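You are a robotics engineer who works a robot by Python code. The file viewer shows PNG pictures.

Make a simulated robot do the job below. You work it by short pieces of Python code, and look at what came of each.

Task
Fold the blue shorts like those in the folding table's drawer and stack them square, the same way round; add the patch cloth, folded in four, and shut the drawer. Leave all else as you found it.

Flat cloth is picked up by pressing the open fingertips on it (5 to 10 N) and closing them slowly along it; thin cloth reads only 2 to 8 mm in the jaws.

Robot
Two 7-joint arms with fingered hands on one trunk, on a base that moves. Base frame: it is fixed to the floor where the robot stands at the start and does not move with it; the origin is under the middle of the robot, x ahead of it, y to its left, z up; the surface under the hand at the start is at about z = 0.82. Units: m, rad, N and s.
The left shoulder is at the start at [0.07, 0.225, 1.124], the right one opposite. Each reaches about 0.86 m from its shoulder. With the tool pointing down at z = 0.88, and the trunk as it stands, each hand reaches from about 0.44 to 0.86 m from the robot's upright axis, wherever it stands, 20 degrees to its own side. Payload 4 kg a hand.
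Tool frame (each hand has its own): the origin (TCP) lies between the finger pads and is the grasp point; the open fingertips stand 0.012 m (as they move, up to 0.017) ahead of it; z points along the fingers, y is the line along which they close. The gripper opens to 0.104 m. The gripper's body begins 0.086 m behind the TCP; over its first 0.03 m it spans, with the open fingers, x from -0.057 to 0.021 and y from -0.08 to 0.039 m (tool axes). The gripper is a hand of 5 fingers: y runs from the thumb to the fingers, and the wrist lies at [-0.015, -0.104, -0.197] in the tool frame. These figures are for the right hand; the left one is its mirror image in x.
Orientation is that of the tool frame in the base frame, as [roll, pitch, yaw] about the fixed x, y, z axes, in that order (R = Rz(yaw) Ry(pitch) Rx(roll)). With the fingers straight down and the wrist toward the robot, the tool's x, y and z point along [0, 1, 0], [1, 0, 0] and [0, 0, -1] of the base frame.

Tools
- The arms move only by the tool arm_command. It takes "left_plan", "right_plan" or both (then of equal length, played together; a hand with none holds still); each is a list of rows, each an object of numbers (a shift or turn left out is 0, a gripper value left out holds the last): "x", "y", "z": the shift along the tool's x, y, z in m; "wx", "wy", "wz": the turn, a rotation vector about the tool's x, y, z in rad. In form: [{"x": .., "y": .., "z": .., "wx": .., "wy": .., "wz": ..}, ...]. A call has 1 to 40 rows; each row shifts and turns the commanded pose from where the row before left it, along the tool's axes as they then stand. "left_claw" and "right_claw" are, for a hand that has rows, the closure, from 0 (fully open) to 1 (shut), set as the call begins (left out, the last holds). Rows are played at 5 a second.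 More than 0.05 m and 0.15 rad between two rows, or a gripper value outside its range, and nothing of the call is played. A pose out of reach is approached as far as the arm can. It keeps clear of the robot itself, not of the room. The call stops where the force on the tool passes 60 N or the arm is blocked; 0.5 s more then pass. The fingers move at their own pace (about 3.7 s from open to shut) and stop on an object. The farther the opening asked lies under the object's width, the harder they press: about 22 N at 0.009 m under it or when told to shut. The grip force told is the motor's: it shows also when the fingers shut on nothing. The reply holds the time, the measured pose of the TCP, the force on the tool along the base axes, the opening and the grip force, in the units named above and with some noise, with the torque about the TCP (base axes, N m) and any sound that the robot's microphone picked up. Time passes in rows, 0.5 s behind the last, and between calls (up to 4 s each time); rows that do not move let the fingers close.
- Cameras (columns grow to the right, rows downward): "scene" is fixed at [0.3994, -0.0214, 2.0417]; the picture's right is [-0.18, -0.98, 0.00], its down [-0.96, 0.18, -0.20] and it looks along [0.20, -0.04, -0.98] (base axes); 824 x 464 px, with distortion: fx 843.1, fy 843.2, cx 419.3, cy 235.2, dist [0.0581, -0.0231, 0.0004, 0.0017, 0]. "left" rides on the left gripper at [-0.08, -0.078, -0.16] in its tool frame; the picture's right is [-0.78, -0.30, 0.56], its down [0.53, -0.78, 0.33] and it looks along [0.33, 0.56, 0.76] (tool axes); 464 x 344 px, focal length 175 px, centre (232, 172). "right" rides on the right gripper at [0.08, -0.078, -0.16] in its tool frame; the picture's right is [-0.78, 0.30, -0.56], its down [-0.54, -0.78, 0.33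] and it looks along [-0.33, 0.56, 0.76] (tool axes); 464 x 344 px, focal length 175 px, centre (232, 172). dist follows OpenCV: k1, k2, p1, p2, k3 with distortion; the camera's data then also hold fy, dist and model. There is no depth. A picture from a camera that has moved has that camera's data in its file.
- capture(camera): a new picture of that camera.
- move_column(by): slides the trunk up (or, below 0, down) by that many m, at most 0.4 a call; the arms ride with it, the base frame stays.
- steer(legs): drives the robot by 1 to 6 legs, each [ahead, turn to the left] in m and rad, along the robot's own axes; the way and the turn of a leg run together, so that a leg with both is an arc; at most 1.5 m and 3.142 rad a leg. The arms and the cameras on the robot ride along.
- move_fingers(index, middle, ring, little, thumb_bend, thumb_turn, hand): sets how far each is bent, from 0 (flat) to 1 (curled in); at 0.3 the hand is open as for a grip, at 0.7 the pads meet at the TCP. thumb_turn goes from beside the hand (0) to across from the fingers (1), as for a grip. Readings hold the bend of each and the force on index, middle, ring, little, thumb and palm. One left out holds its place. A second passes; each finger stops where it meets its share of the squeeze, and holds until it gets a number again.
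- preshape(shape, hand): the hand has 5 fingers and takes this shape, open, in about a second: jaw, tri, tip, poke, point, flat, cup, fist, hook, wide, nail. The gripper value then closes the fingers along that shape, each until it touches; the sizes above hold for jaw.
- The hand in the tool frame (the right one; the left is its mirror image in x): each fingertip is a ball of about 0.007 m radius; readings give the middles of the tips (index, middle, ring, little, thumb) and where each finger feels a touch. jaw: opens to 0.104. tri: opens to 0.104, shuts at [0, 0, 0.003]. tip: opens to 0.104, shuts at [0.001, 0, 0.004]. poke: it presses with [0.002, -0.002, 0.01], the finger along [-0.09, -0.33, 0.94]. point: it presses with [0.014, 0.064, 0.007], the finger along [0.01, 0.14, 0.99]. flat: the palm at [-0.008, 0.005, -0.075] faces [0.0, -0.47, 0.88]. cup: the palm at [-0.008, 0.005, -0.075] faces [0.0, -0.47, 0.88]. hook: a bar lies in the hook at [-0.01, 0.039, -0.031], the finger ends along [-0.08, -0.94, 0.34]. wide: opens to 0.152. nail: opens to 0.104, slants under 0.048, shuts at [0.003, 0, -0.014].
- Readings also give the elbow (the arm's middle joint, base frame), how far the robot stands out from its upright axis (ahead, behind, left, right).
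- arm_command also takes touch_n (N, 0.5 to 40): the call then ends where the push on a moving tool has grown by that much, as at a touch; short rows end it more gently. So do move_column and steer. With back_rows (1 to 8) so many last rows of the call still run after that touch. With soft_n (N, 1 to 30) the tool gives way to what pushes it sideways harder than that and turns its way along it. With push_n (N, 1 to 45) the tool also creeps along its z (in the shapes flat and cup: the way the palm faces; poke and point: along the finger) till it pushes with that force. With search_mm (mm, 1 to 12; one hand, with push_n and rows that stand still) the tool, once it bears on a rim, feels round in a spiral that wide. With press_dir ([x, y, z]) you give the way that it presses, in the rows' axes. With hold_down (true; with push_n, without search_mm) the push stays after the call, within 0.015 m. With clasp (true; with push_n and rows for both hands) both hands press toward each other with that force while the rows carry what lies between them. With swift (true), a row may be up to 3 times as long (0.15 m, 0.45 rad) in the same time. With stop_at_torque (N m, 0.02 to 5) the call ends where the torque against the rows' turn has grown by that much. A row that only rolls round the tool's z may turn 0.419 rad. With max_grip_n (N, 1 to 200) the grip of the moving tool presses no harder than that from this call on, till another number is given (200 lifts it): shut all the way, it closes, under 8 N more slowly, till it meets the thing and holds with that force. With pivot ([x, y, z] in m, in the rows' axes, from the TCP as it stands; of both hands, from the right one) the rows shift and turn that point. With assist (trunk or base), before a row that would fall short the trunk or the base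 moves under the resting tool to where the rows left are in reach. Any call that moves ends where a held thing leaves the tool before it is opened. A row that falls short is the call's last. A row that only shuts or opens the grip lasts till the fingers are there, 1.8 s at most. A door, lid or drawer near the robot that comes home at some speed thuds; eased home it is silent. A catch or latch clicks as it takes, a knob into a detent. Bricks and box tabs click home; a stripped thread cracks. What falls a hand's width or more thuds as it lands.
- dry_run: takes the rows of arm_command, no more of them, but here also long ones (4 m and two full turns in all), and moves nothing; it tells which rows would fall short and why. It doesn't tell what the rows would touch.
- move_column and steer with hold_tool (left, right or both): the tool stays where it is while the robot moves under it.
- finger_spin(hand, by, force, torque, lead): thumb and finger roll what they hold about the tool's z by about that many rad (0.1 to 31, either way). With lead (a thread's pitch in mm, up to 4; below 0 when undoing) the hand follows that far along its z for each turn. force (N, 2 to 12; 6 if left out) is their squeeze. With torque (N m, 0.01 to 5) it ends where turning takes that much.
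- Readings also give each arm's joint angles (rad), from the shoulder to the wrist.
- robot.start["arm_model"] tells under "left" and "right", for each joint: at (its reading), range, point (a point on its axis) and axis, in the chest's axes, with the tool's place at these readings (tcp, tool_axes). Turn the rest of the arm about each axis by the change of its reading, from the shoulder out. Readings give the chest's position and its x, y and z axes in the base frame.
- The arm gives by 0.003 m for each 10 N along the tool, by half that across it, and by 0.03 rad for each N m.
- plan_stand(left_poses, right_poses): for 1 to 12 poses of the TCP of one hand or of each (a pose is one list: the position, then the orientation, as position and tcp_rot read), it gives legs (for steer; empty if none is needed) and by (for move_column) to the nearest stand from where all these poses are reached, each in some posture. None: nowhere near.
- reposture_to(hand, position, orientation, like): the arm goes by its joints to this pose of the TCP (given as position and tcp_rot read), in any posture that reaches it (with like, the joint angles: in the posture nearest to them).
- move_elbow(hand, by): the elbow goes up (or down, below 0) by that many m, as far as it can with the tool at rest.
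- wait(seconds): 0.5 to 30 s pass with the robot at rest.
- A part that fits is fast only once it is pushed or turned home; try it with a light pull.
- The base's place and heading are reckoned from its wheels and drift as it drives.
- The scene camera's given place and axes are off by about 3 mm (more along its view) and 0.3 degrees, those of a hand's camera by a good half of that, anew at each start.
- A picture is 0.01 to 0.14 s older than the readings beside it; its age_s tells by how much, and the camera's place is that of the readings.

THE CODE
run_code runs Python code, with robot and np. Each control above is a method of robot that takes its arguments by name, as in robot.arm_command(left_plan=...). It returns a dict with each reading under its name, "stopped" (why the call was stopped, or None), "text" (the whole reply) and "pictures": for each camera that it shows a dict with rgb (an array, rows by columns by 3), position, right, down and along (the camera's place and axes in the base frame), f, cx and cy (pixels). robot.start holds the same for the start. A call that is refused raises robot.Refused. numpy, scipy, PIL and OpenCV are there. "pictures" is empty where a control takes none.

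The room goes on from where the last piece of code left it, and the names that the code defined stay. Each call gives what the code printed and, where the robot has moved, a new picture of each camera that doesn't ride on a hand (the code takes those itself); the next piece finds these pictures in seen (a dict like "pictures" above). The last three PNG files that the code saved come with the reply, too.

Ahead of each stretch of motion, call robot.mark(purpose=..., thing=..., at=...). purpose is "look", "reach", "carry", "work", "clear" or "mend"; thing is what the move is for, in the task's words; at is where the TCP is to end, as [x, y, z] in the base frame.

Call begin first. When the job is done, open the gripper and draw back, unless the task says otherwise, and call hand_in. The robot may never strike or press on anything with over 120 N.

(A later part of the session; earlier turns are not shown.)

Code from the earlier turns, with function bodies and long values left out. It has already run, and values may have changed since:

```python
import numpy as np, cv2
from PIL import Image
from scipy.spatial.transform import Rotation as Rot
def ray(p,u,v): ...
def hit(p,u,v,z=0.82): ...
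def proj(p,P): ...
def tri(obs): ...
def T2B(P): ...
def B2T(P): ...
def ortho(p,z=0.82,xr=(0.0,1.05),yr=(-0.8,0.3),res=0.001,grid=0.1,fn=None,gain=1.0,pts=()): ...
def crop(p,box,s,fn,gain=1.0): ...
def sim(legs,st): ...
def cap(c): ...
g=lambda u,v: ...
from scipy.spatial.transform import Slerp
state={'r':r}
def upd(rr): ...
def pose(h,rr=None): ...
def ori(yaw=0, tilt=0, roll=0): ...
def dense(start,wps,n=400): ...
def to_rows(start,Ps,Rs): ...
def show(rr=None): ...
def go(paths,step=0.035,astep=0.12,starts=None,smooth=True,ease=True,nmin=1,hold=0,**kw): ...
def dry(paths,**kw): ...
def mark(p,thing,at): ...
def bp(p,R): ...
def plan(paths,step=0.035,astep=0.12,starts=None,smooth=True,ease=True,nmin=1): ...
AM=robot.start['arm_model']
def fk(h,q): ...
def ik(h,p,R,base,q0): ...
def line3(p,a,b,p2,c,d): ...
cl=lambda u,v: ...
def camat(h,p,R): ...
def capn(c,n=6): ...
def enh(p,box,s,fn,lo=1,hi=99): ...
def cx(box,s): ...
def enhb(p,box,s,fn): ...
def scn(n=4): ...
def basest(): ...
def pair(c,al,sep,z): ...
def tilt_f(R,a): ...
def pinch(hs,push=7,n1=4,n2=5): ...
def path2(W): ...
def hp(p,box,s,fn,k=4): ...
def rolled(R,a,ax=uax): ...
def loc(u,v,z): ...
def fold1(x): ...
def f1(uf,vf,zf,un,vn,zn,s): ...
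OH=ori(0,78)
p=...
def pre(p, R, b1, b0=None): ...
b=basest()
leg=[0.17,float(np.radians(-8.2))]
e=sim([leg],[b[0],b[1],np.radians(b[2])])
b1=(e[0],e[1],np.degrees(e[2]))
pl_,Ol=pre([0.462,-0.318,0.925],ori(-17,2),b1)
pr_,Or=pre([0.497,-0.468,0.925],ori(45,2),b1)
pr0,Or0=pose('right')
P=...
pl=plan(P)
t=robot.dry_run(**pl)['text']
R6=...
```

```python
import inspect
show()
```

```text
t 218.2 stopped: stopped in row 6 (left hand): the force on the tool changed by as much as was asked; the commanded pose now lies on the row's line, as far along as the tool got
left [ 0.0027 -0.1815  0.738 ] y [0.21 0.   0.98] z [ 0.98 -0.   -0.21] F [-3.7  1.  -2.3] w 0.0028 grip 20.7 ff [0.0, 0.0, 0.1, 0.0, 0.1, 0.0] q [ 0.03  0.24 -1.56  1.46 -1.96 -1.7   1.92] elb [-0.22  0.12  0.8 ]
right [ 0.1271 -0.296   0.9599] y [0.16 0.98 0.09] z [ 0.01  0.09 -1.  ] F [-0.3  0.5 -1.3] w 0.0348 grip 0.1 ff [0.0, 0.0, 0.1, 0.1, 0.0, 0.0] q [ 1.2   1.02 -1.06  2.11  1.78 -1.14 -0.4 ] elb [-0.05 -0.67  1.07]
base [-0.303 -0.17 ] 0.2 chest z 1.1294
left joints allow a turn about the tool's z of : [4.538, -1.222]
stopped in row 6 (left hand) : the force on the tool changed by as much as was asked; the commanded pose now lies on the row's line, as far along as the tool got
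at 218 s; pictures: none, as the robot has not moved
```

```python
ps=scn(6)
crop(ps,None,2,'s.png',1.2)
ortho(ps,0.825,(0.0,1.05),(-0.8,0.3),0.001,0.1,'o.png',1.3)
pl=capn('left',4); pr=capn('right',4)
I=Image.new('RGB',(928*2,688)); I.paste(Image.fromarray(pl['rgb']).resize((928,688),Image.LANCZOS),(0,0)); I.paste(Image.fromarray(pr['rgb']).resize((928,688),Image.LANCZOS),(928,0)); I.save('h.png')
print(AM['left']['range'])
print(state['r'].keys())
```

```text
[[-1.15192, 2.96706], [-0.40143, 2.56563], [-2.56563, 2.56563], [0.03491, 2.51327], [-2.86234, 2.86234], [-2.00713, 2.00713], [-3.00197, 3.00197]]
dict_keys(['stopped', 'text', 'clock', 'left_position', 'left_tcp_rot', 'left_ft_force', 'left_torque', 'left_gripper_width', 'left_finger_force', 'left_shape', 'left_bend', 'left_finger forces', 'left_fingertips', 'left_joint angles', 'left_elbow', 'right_position', 'right_tcp_rot', 'right_ft_force', 'right_torque', 'right_gripper_width', 'right_finger_force', 'right_shape', 'right_bend', 'right_finger forces', 'right_fingertips', 'right_joint angles', 'right_elbow', "left joints allow a turn about the tool's z of", 'trunk travel left (down, up)', 'robot x, y, heading', 'stands out', 'chest position', 'chest axes', 'stopped in row 6 (left hand)', 'pictures'])
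at 218 s; pictures: s.png, o.png, h.png
```

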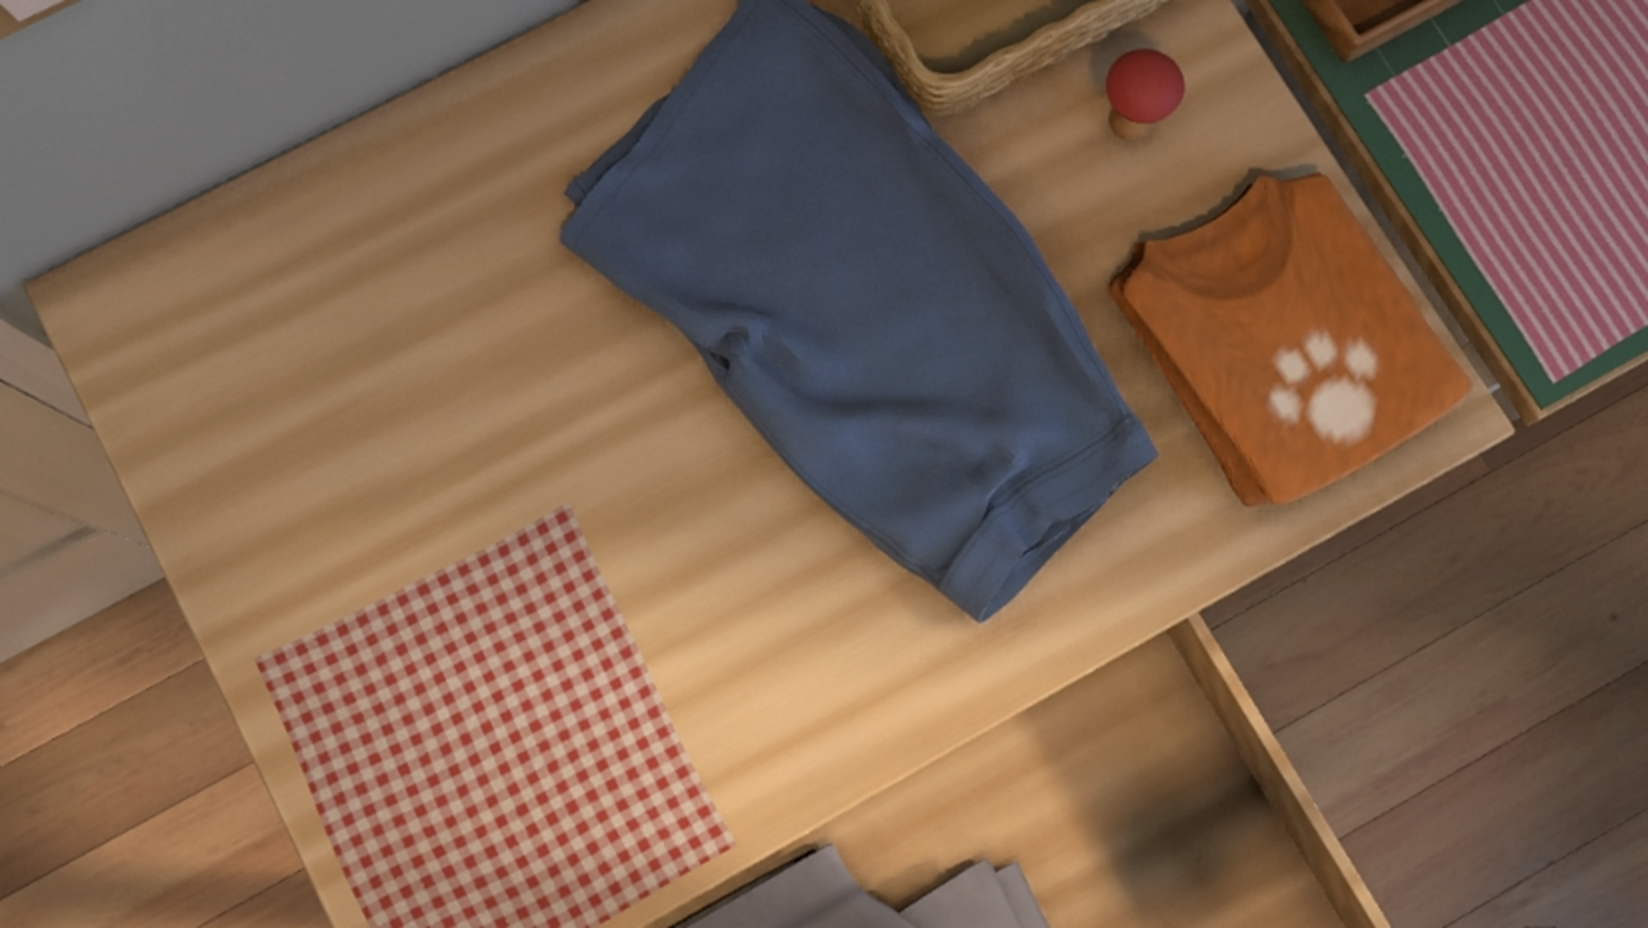

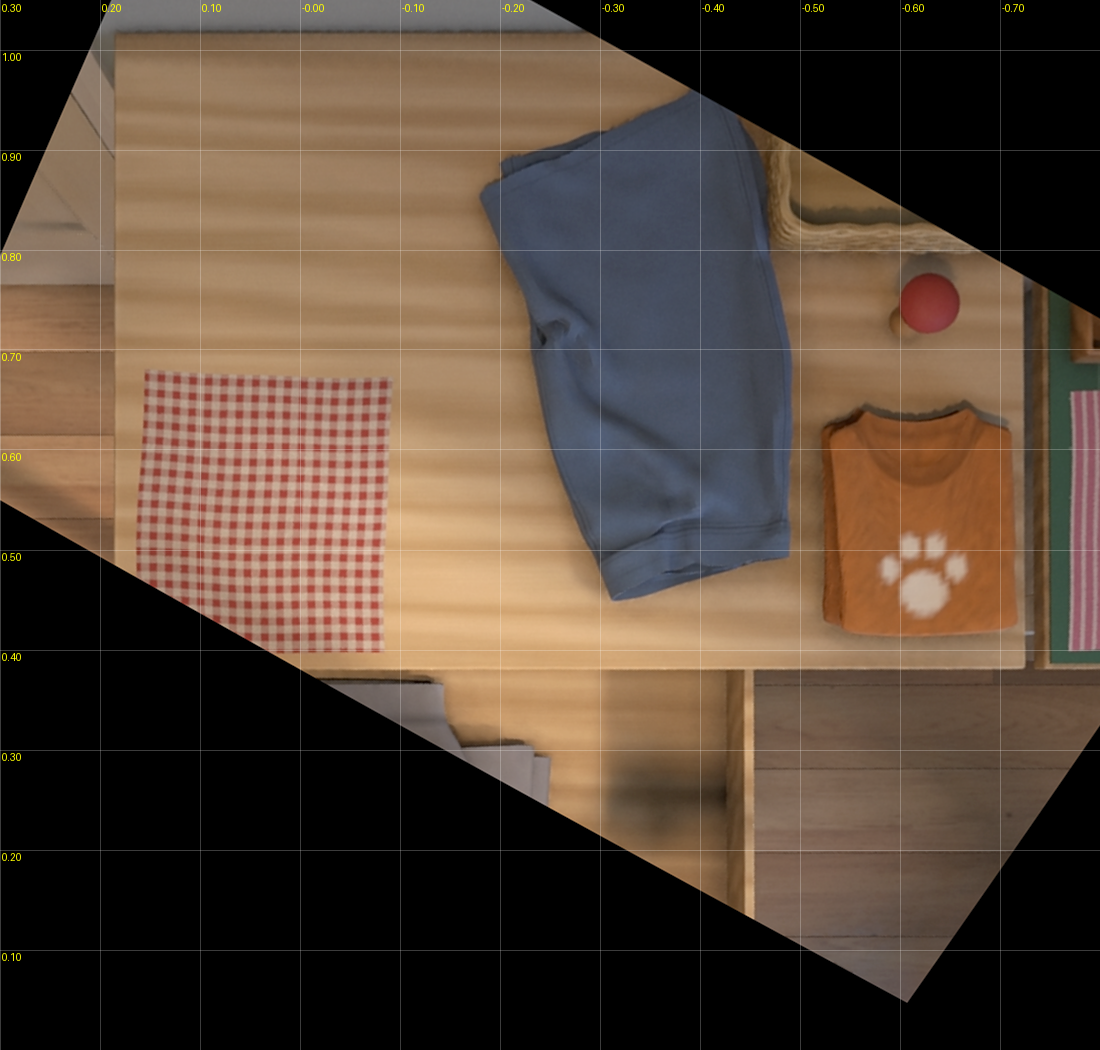

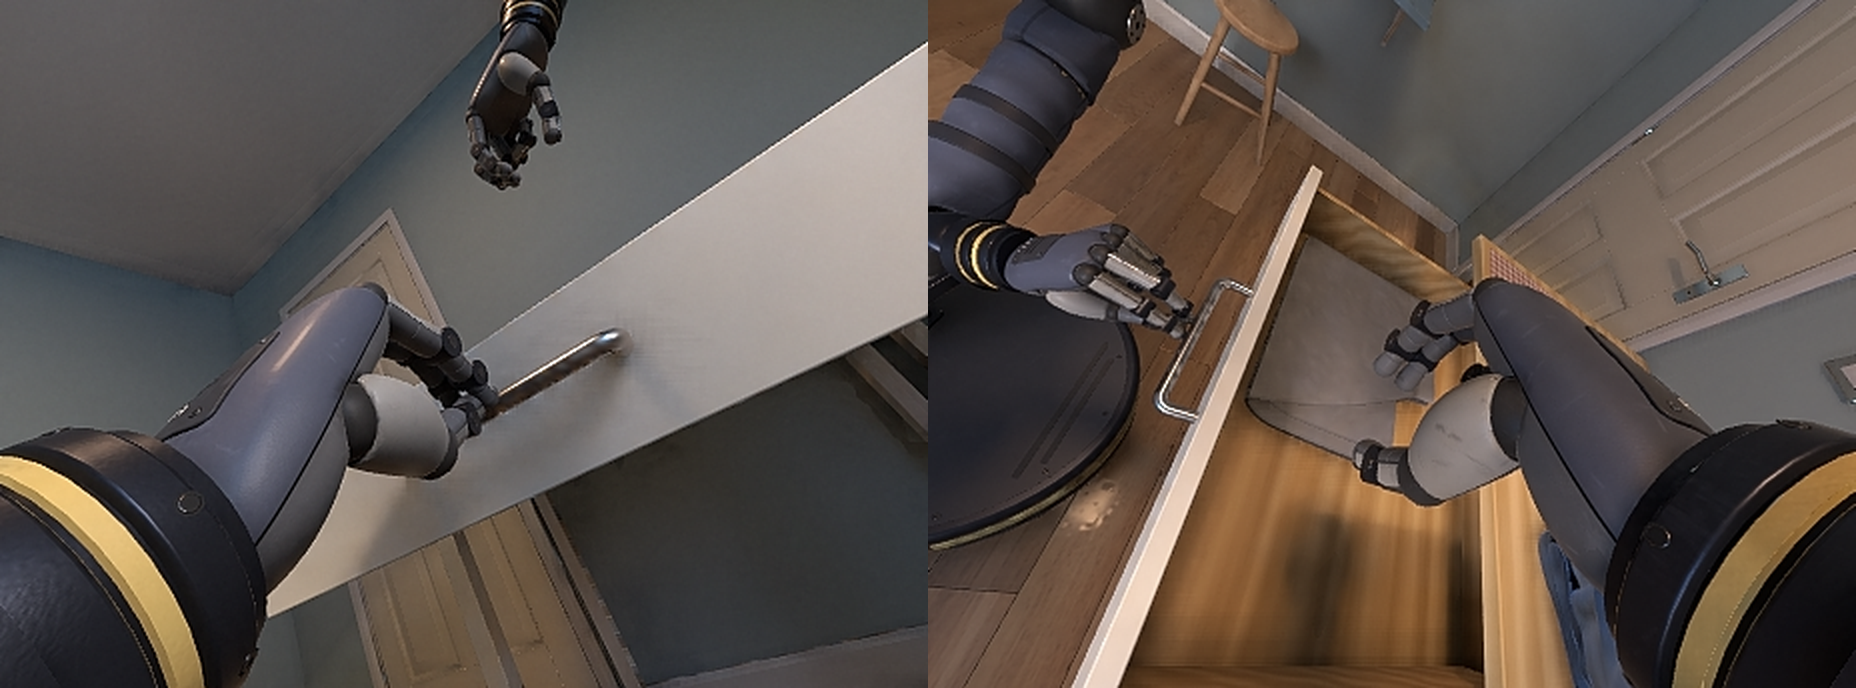

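```python
print(pl_, pr_, b1, leg)
print(state['r']['stands out'], state['r']['trunk travel left (down, up)'])
cands={
 'A':[((-0.004,-0.16,0.765),ori(0,76)),((0.02,-0.10,0.84),ori(0,62)),((0.14,-0.08,0.90),ori(-5,35)),((0.24,-0.15,0.925),ori(-9,12)),(pl_,Ol)],
 'B':[((-0.002,-0.17,0.77),ori(0,78)),((0.02,-0.14,0.84),ori(0,72)),((0.14,-0.14,0.90),ori(-5,52)),((0.24,-0.18,0.925),ori(-9,25)),(pl_,Ol)],
 'C':[((-0.002,-0.175,0.78),ori(-5,78)),((0.03,-0.165,0.85),ori(-12,70)),((0.15,-0.17,0.90),ori(-15,48)),((0.24,-0.20,0.925),ori(-12,22)),(pl_,Ol)],
}
for k,v in cands.items():
    print(k); dry({'left':v,'right':[(pose('right')[0]+(pr_-pose('right')[0])*f, Slerp([0,1],Rot.from_matrix([pose('right')[1],Or]))(f).as_matrix()) for f in (0.2,0.5,0.8,0.95,1.0)]})
```

```text
[ 0.30594253 -0.22005701  0.925     ] [ 0.36197904 -0.36353143  0.925     ] (np.float64(-0.1340184449150248), np.float64(-0.18128961746533714), np.float64(-7.99428009922208)) [0.17, -0.143116998663535]
[0.49, 0.27, 0.35, 0.57] [-0.625, 0.315]
A
rows 16
left hand would fall short: row 7, 8, 9, 10, 11, 12, 13, 14, 15, 16 (row 7: the arm would meet the robot's body; short by 0.023 m and 0.07 rad; another posture of the arm reaches the last pose; with assist the robot looks for a place from which the rows are in reach)
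left fingertips at the last pose, as now bent (base frame): [[0.368, -0.121, 0.922], [0.366, -0.102, 0.923], [0.351, -0.088, 0.989], [0.348, -0.077, 0.995], [0.363, -0.112, 0.927]]
right fingertips at the last pose, as now bent (base frame): [[0.459, -0.204, 0.922], [0.475, -0.209, 0.922], [0.479, -0.246, 0.98], [0.49, -0.251, 0.987], [0.45, -0.254, 0.921]]
B
rows 16
every row is in reach
left fingertips at the last pose, as now bent (base frame): [[0.368, -0.121, 0.921], [0.366, -0.102, 0.922], [0.351, -0.088, 0.989], [0.348, -0.077, 0.995], [0.363, -0.112, 0.926]]
right fingertips at the last pose, as now bent (base frame): [[0.459, -0.204, 0.922], [0.475, -0.209, 0.922], [0.479, -0.247, 0.98], [0.49, -0.251, 0.987], [0.45, -0.255, 0.922]]
C
rows 16
every row is in reach
left fingertips at the last pose, as now bent (base frame): [[0.368, -0.121, 0.921], [0.366, -0.102, 0.922], [0.351, -0.088, 0.989], [0.348, -0.076, 0.995], [0.363, -0.112, 0.926]]
right fingertips at the last pose, as now bent (base frame): [[0.459, -0.204, 0.922], [0.475, -0.209, 0.922], [0.479, -0.246, 0.98], [0.49, -0.251, 0.987], [0.45, -0.255, 0.922]]
at 218 s; pictures: scene
```

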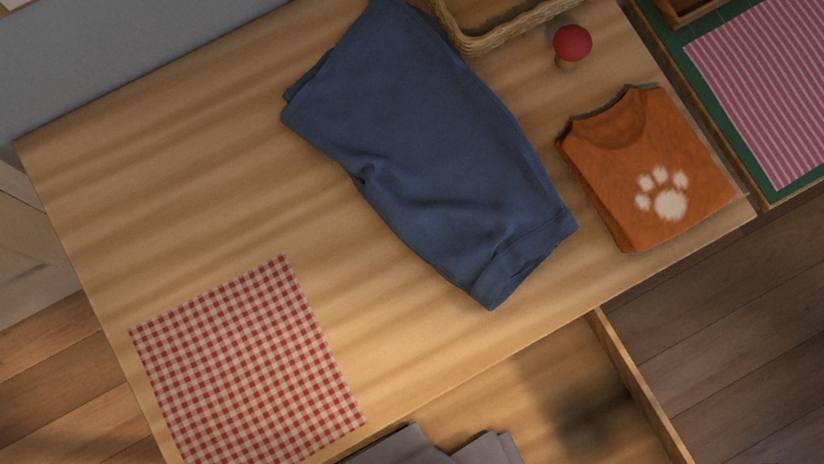

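```python
pR,RR=pose('right')
rw=[(pR+(pr_-pR)*f, Slerp([0,1],Rot.from_matrix([RR,Or]))(f).as_matrix()) for f in (0.1,0.4,0.75,0.93,1.0)]
lw=[((-0.007,-0.177,0.772),ori(-4,78)),((0.025,-0.165,0.85),ori(-12,70)),((0.15,-0.17,0.90),ori(-15,48)),((0.24,-0.20,0.925),ori(-12,22)),(pl_,Ol)]
pln=plan({'left':lw,'right':rw})
t=robot.dry_run(**pln)['text']; print(t[:200])
if t.startswith('every'):
    mark('reach','blue shorts',(0.462,-0.318,0.925))
    go({'left':lw,'right':rw},left_claw=0.68,right_claw=0.68)
    if state['r']['stopped'] is None:
        upd(robot.steer(legs=[leg])); show()
ps=scn(4)
crop(ps,None,2,'s.png',1.2)
pl=capn('left',4); pr=capn('right',4)
I=Image.new('RGB',(928*2,688)); I.paste(Image.fromarray(pl['rgb']).resize((928,688),Image.LANCZOS),(0,0)); I.paste(Image.fromarray(pr['rgb']).resize((928,688),Image.LANCZOS),(928,0)); I.save('h.png')
```

```text
every row is in reach
left fingertips at the last pose, as now bent (base frame): [[0.368, -0.121, 0.922], [0.366, -0.102, 0.923], [0.351, -0.088, 0.989], [0.348, -0.077, 0.995], [0.363, -0.112, 0.927
t 221.9 stopped: None
left [ 0.3078 -0.2217  0.9251] y [ 0.99 -0.16  0.03] z [ 0.03 -0.   -1.  ] F [ 0.5  1.4 -1.6] w 0.0336 grip 0.0 ff [0.0, 0.0, 0.0, 0.0, 0.0, 0.0] q [ 1.02  0.   -0.86  1.5   0.33 -1.65  0.75] elb [0.06 0.04 0.97]
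right [ 0.3617 -0.364   0.9258] y [0.6  0.8  0.04] z [ 0.02  0.03 -1.  ] F [-0.4 -1.2  0.4] w 0.0332 grip 0.1 ff [0.1, 0.1, 0.0, 0.0, 0.1, 0.0] q [ 1.3   0.7  -1.13  1.26  1.59 -1.14 -0.47] elb [ 0.03 -0.59  1.07]
base [-0.303 -0.17 ] 0.2 chest z 1.1296
left joints allow a turn about the tool's z of : [1.92, -0.873]
right joints allow a turn about the tool's z of : [2.967, -0.873]
t 223.7 stopped: None
left [ 0.4673 -0.3186  0.9231] y [ 0.95 -0.29  0.03] z [ 0.03 -0.01 -1.  ] F [ 0.6  0.1 -0.1] w 0.0336 grip 0.0 ff [0.0, 0.1, 0.0, 0.1, 0.0, 0.1] q [ 1.02  0.   -0.86  1.5   0.33 -1.65  0.75] elb [ 0.26 -0.02  0.97]
right [ 0.5004 -0.4676  0.9248] y [0.71 0.71 0.04] z [ 0.02  0.03 -1.  ] F [-0.5 -0.8  0.1] w 0.0332 grip 0.0 ff [0.0, 0.1, 0.1, 0.1, 0.1, 0.1] q [ 1.3   0.7  -1.13  1.26  1.58 -1.14 -0.47] elb [ 0.14 -0.65  1.07]
base [-0.126 -0.18 ] -7.8 chest z 1.1296
at 224 s; pictures: scene, s.png, h.png
```

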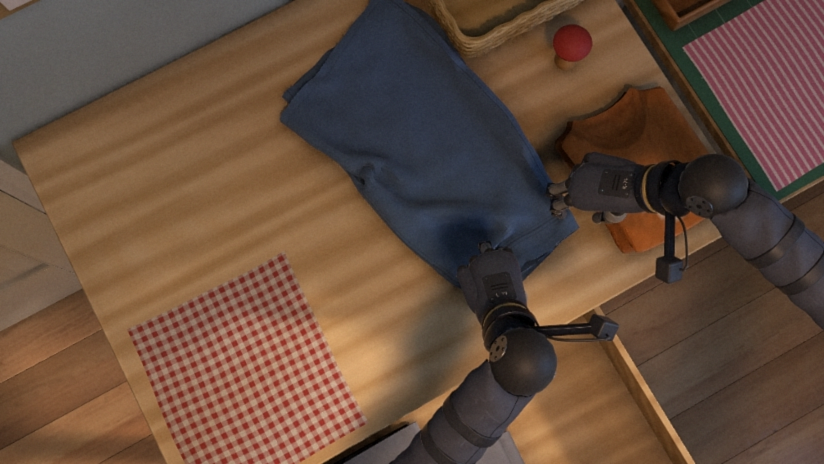

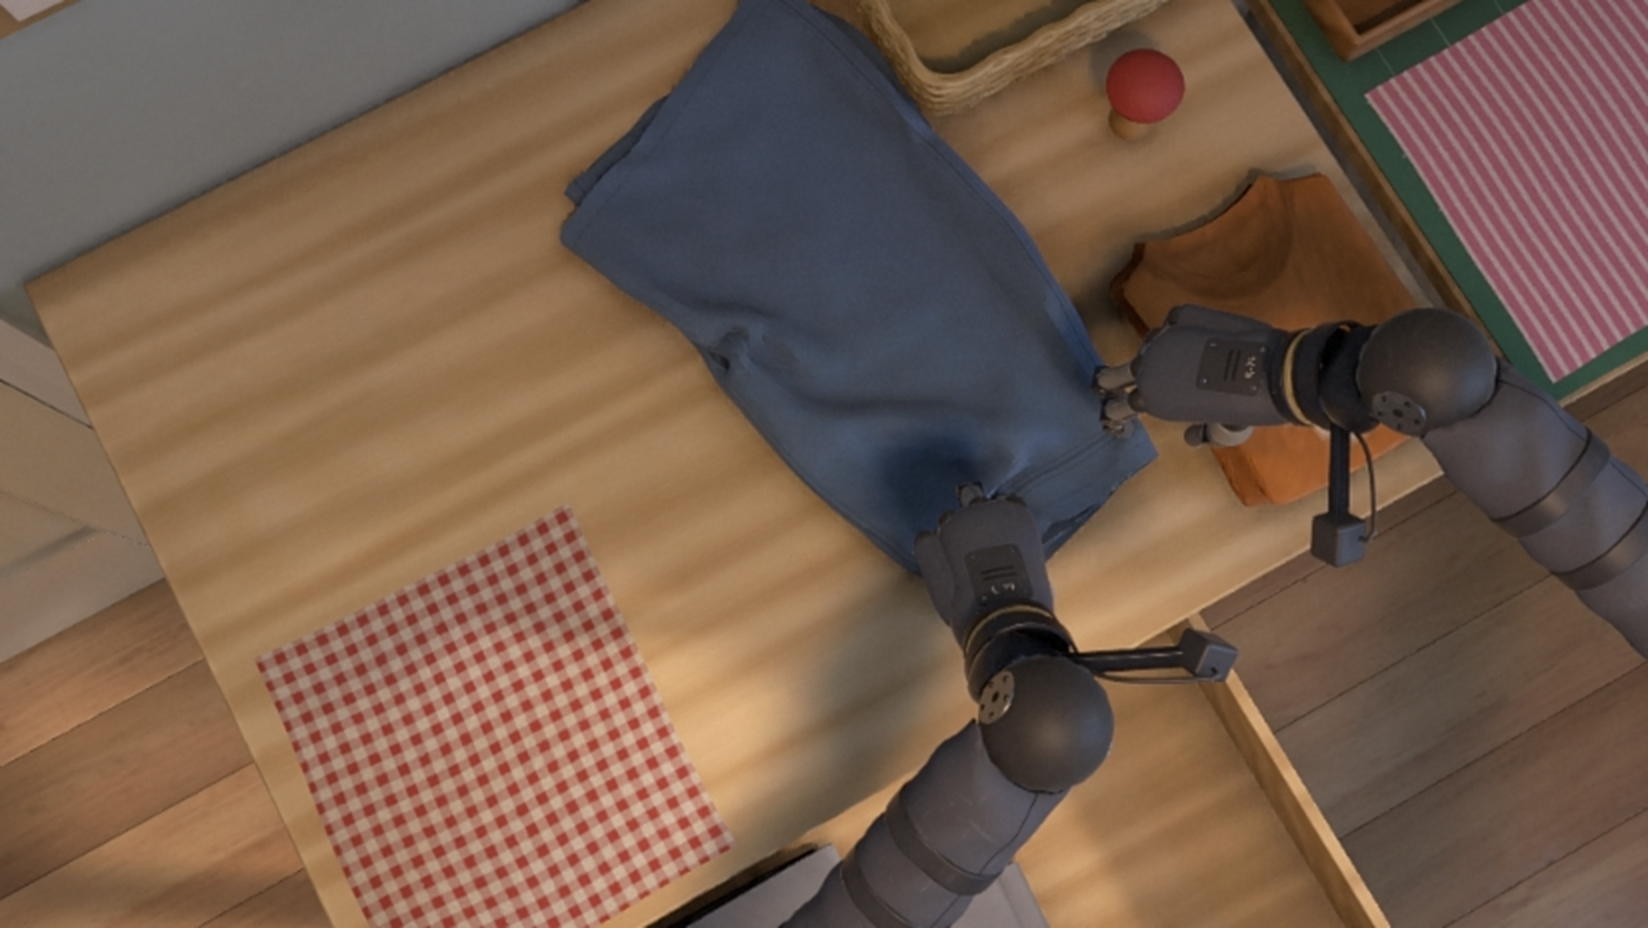

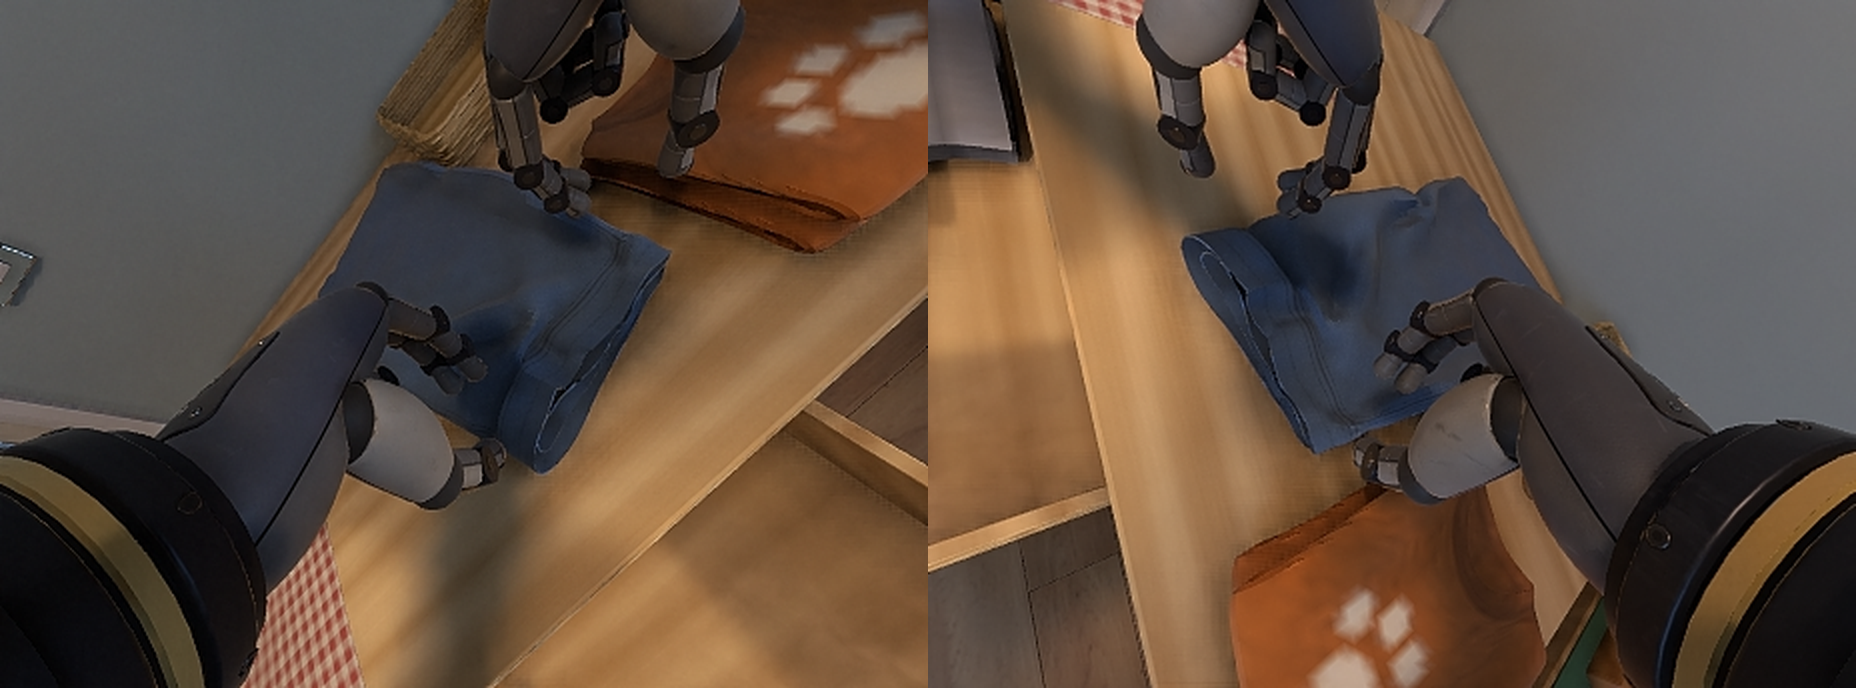

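```python
pl=capn('left',8); pr=capn('right',8)
crop(pl,(220,100,360,250),7,'a.png',1.5); crop(pr,(110,100,250,250),7,'b.png',1.5)
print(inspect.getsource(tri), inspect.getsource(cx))
print(state['r']['left_fingertips'],state['r']['right_fingertips'])
```

```text
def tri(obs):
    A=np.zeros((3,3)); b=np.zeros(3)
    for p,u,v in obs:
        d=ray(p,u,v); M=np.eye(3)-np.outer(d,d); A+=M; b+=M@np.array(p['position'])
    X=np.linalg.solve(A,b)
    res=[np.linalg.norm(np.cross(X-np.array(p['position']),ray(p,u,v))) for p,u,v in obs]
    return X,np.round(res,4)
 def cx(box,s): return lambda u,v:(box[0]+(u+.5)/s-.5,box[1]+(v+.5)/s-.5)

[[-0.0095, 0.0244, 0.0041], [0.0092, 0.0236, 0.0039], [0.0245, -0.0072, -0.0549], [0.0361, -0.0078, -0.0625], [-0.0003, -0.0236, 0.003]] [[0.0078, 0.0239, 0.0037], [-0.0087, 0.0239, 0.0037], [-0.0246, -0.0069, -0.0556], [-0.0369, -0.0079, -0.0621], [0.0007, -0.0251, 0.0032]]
at 224 s; pictures: a.png, b.png
```

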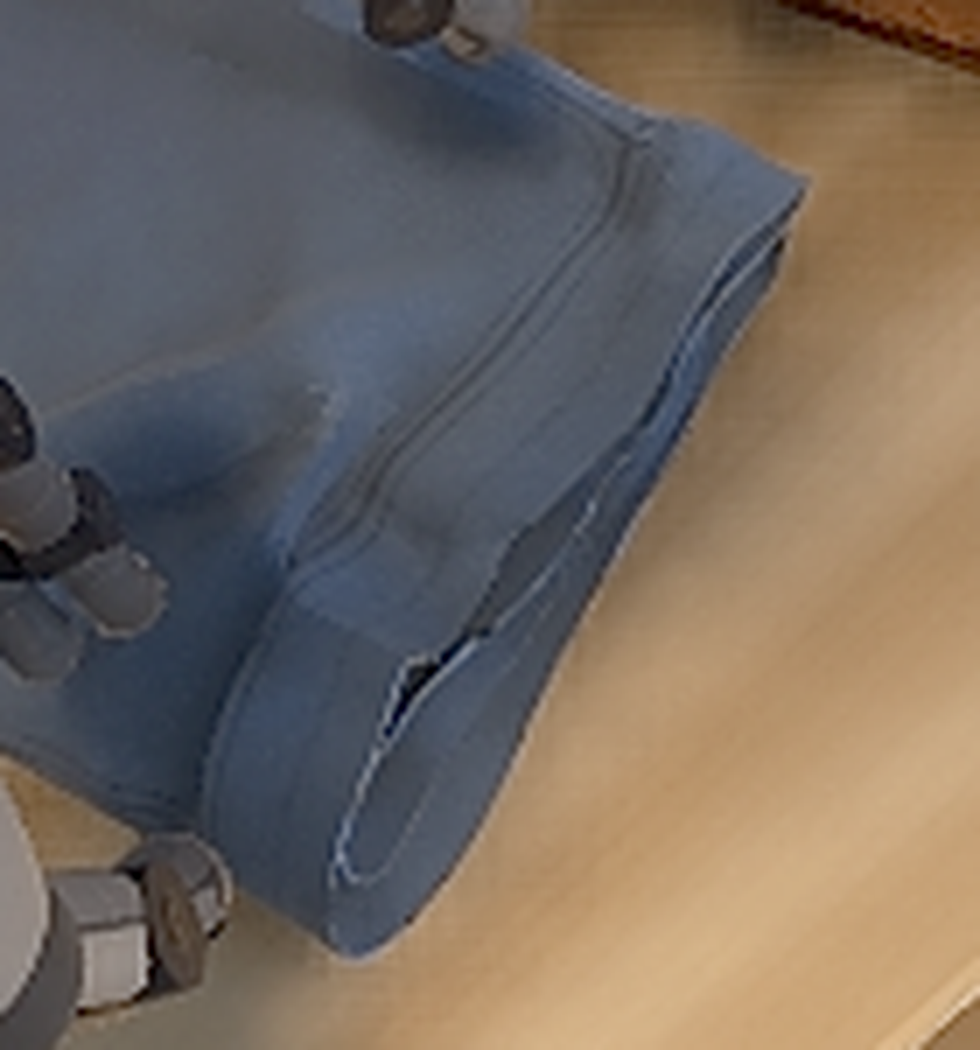

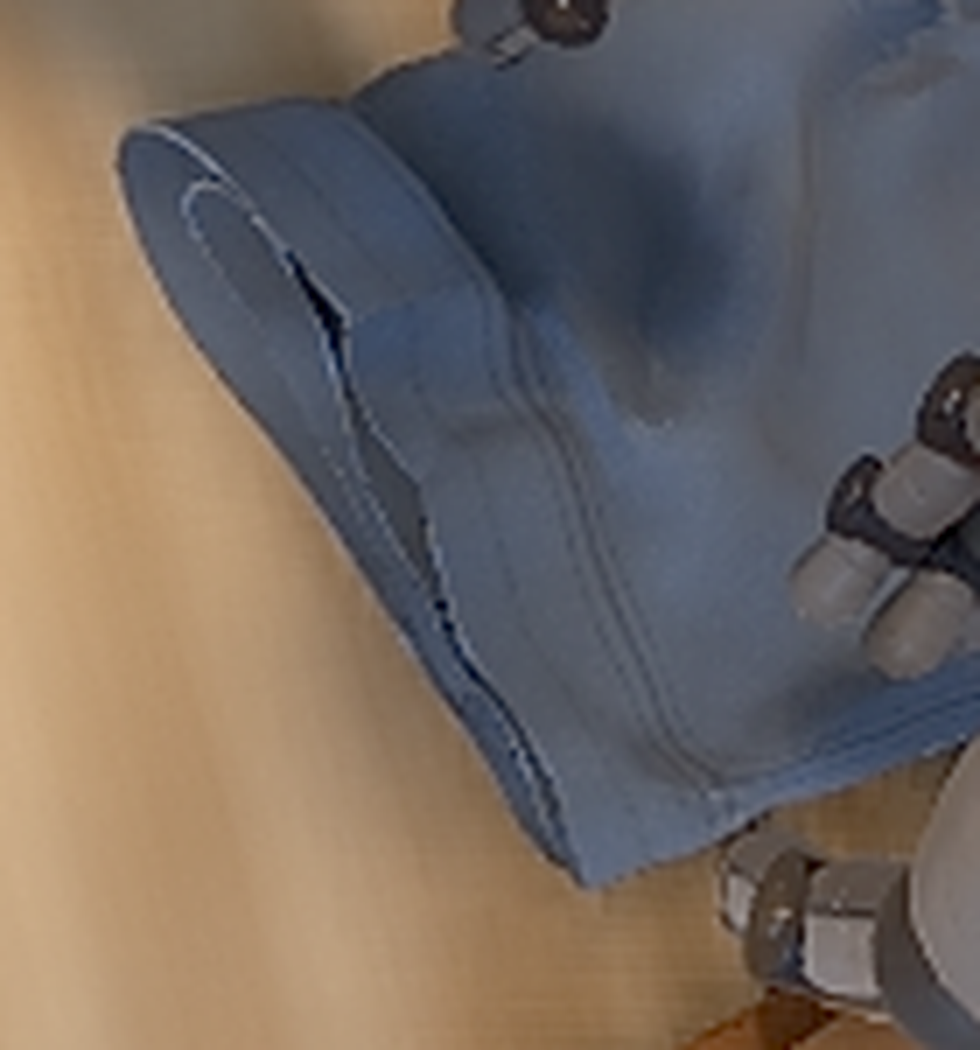

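```python
A=cx((220,100),7); B=cx((110,100),7)
for n,a,b in [('free corner',(808,178),(590,886)),('kink',(412,660),(345,322)),('kink2',(512,545),(420,485)),('seam end',(645,130),(720,798)),('fold end',(335,935),(135,130)),('kink back',(295,585),(490,285))]:
    X,res=tri([(pl,*A(*a)),(pr,*B(*b))]); print(n,B2T(X).round(4),res)
for uv in [(785,245),(700,400),(600,590),(500,780),(400,935),(355,960)]:
    print('L low',uv,B2T(hit(pl,*A(*uv),0.822)).round(4))
for uv in [(560,860),(480,750),(380,590),(280,445),(180,320),(125,200)]:
    print('R low',uv,B2T(hit(pr,*B(*uv),0.822)).round(4))
ortho(pl,0.82,(0.3,0.7),(-0.6,-0.2),0.0005,0.05,'a.png',1.3); ortho(pr,0.82,(0.3,0.7),(-0.6,-0.2),0.0005,0.05,'b.png',1.3)
```

```text
free corner [ 0.49   -0.4774  0.8436] [0.0003 0.0003]
kink [ 0.4731 -0.3557  0.8548] [0.0002 0.0002]
kink2 [ 0.4845 -0.3862  0.8364] [0.0004 0.0004]
seam end [ 0.5223 -0.4704  0.8483] [0.0002 0.0002]
fold end [ 0.4476 -0.3071  0.848 ] [0.0007 0.0007]
kink back [ 0.5053 -0.3495  0.8549] [0.0007 0.0007]
L low (785, 245) [ 0.4941 -0.4722  0.822 ]
L low (700, 400) [ 0.4834 -0.4355  0.822 ]
L low (600, 590) [ 0.4697 -0.3915  0.822 ]
L low (500, 780) [ 0.4564 -0.3484  0.822 ]
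L low (400, 935) [ 0.4482 -0.3107  0.822 ]
L low (355, 960) [ 0.451  -0.2997  0.822 ]
R low (560, 860) [ 0.4952 -0.4705  0.822 ]
R low (480, 750) [ 0.4857 -0.4427  0.822 ]
R low (380, 590) [ 0.4754 -0.4033  0.822 ]
R low (280, 445) [ 0.4642 -0.3673  0.822 ]
R low (180, 320) [ 0.4519 -0.3363  0.822 ]
R low (125, 200) [ 0.448 -0.307  0.822]
at 224 s; pictures: a.png, b.png
```

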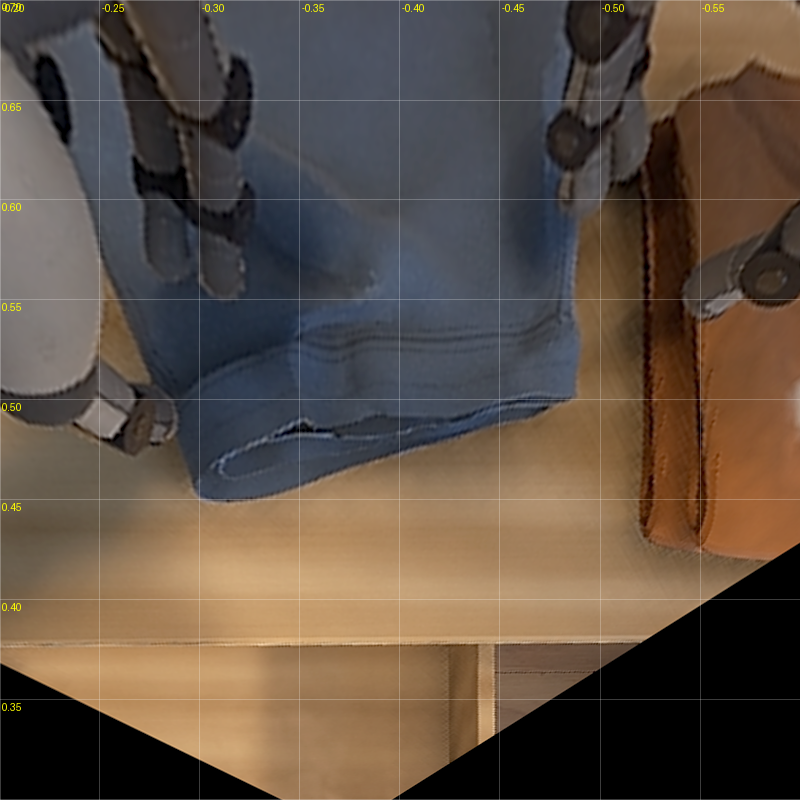

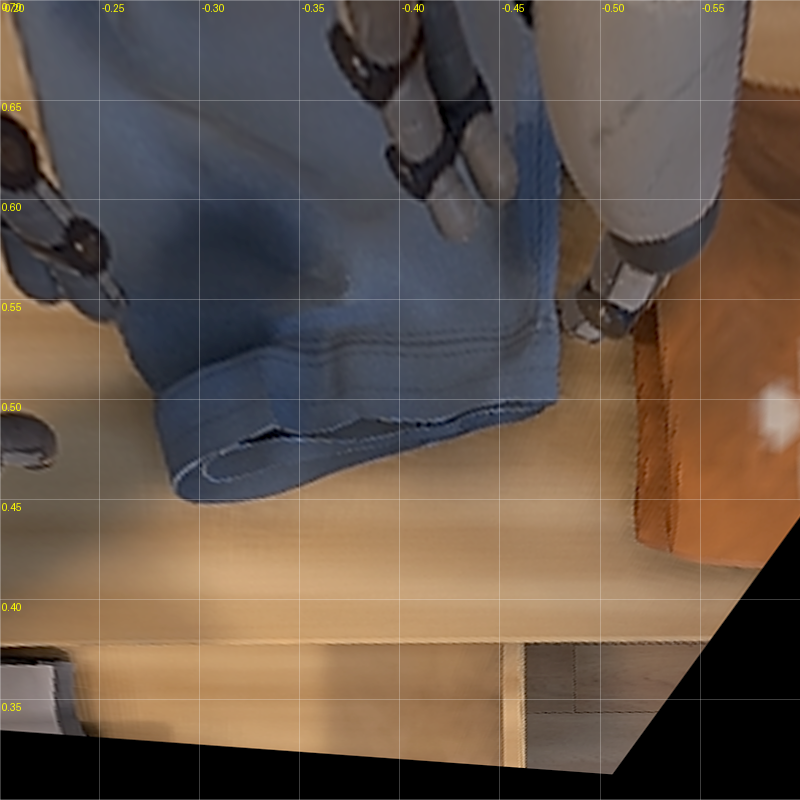

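```python
mark('reach','blue shorts',(0.466,-0.325,0.835))
go({'left':[((0.466,-0.324,0.875),ori(-17,1)),((0.466,-0.325,0.841),ori(-17,0))],'right':[((0.501,-0.462,0.875),ori(45,1)),((0.501,-0.461,0.841),ori(45,0))]},step=0.022)
pl=capn('left',3); pr=capn('right',3)
def both(fn='h.png',n=4,g=1.3):
    global pl,pr
    pl=capn('left',n); pr=capn('right',n)
    I=Image.new('RGB',(928*2,688))
    for k,p in enumerate((pl,pr)):
        im=np.clip(255*(p['rgb']/255.)**(1/g),0,255).astype(np.uint8)
        I.paste(Image.fromarray(im).resize((928,688),Image.LANCZOS),(928*k,0))
    I.save(fn)
both()
```

```text
t 225.0 stopped: None
left [ 0.4644 -0.3243  0.8423] y [ 0.96 -0.29  0.  ] z [ 0.  0. -1.] F [ 0.4 -0.9  1.7] w 0.0336 grip 0.0 ff [0.1, 0.0, 0.0, 0.0, 0.1, 0.0] q [ 0.91  0.   -0.91  1.42  0.27 -1.5   0.76] elb [ 0.23 -0.02  0.94]
right [ 0.499  -0.4599  0.8421] y [ 0.71  0.71 -0.  ] z [-0.01  0.   -1.  ] F [-0.3 -1.4  2.2] w 0.0332 grip 0.1 ff [0.0, 0.0, 0.0, 0.1, 0.0, 0.0] q [ 1.18  0.65 -1.15  1.21  1.52 -1.04 -0.52] elb [ 0.14 -0.63  1.03]
base [-0.127 -0.18 ] -7.8 chest z 1.1297
left joints allow a turn about the tool's z of : [1.92, -0.873]
right joints allow a turn about the tool's z of : [2.793, -0.873]
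at 225 s; pictures: scene, h.png
```

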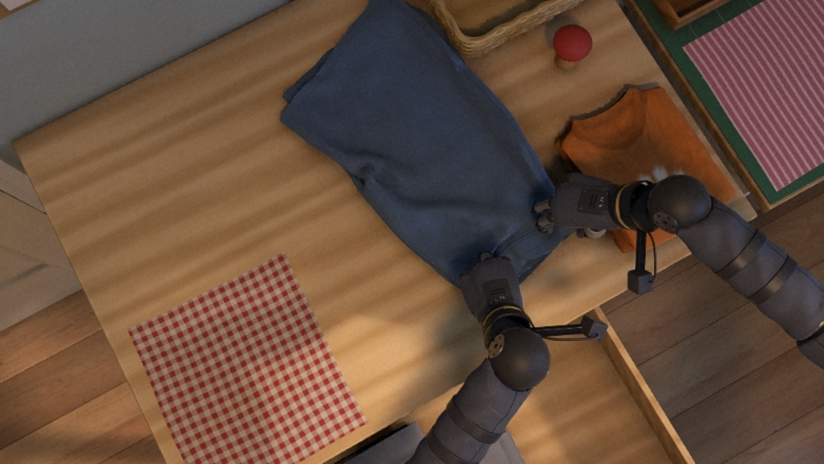

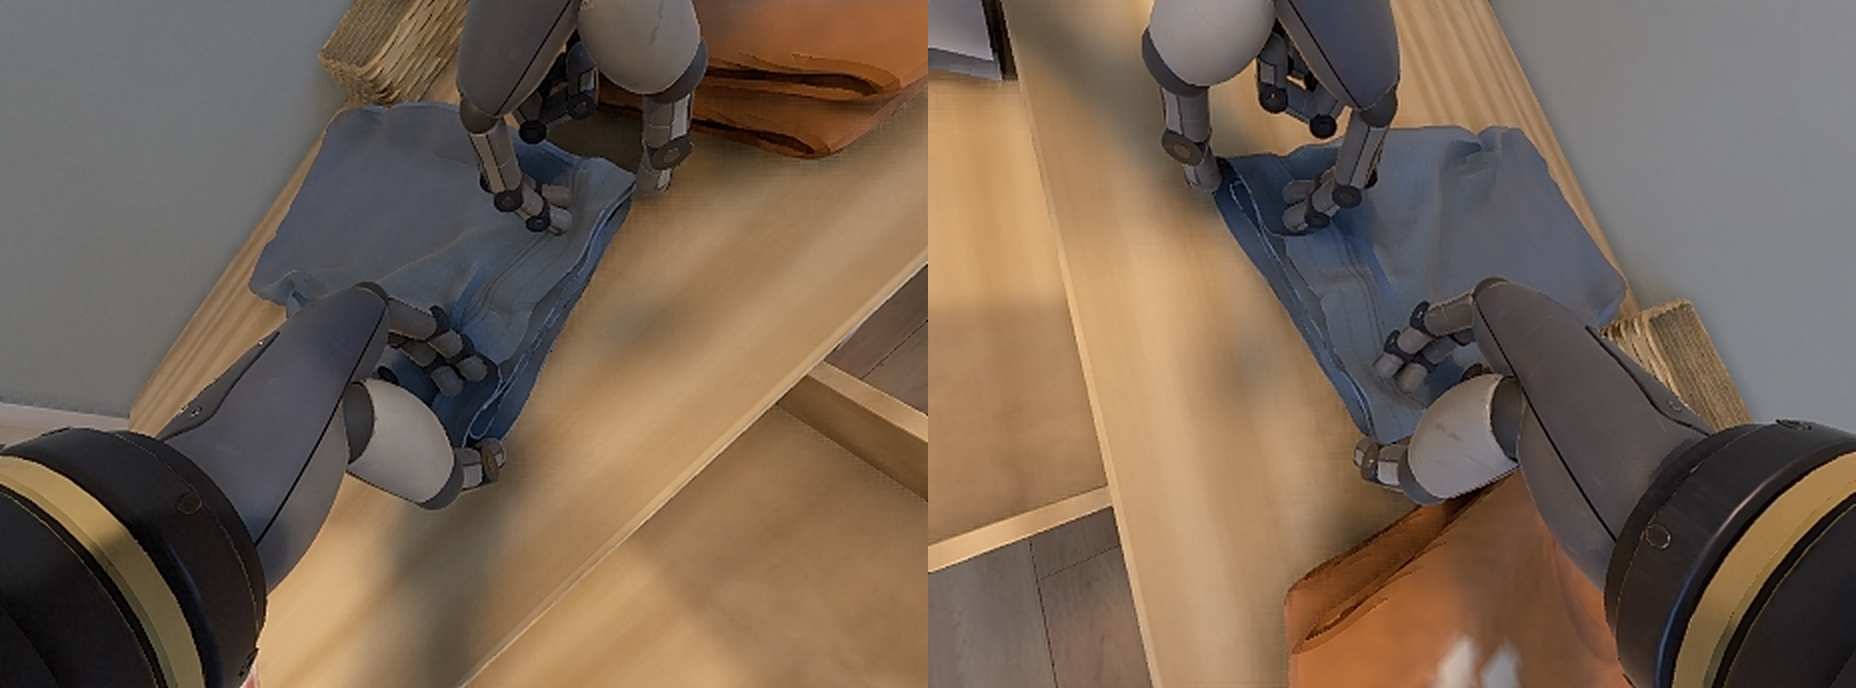

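```python
pinch(['left','right'],push=7,n1=4,n2=6)
both()
```

```text
down [('left', array([ 0.4647, -0.3248,  0.8374]), [-0.1, 1.1, 2.9]), ('right', array([ 0.4991, -0.4599,  0.8384]), [0.4, -0.7, 3.8])]
t 229.5 stopped: None
left [ 0.4643 -0.3256  0.8374] y [ 0.96 -0.29  0.01] z [ 0.01 -0.   -1.  ] F [ 2.6 -1.   7.2] w 0.0 grip 21.8 ff [0.1, 0.0, 0.1, 0.0, 0.1, 0.1] q [ 0.9   0.   -0.92  1.41  0.26 -1.48  0.77] elb [ 0.23 -0.02  0.93]
right [ 0.4997 -0.4575  0.839 ] y [0.7  0.71 0.01] z [ 0.    0.01 -1.  ] F [0.2 1.4 7.2] w 0.0 grip 21.6 ff [0.0, 0.1, 0.0, 0.1, 0.0, 0.0] q [ 1.17  0.65 -1.15  1.2   1.52 -1.03 -0.52] elb [ 0.14 -0.63  1.03]
base [-0.127 -0.18 ] -7.8 chest z 1.1297
left_mean force : [2.88, -0.09, 7.15]
right_mean force : [-0.48, 1.57, 7.24]
left joints allow a turn about the tool's z of : [1.745, -0.873]
right joints allow a turn about the tool's z of : [2.793, -0.873]
left [[-0.01, 0.002, 0.004], [0.0087, 0.0041, 0.0043], [0.0247, -0.0052, -0.065], [0.037, -0.0064, -0.0704], [0.0006, -0.0088, 0.0031]]
right [[0.0084, 0.006, 0.0055], [-0.0087, 0.0075, 0.0039], [-0.0256, -0.0053, -0.0649], [-0.0368, -0.0057, -0.0709], [0.0004, -0.0069, 0.0028]]
at 230 s; pictures: scene, h.png
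```

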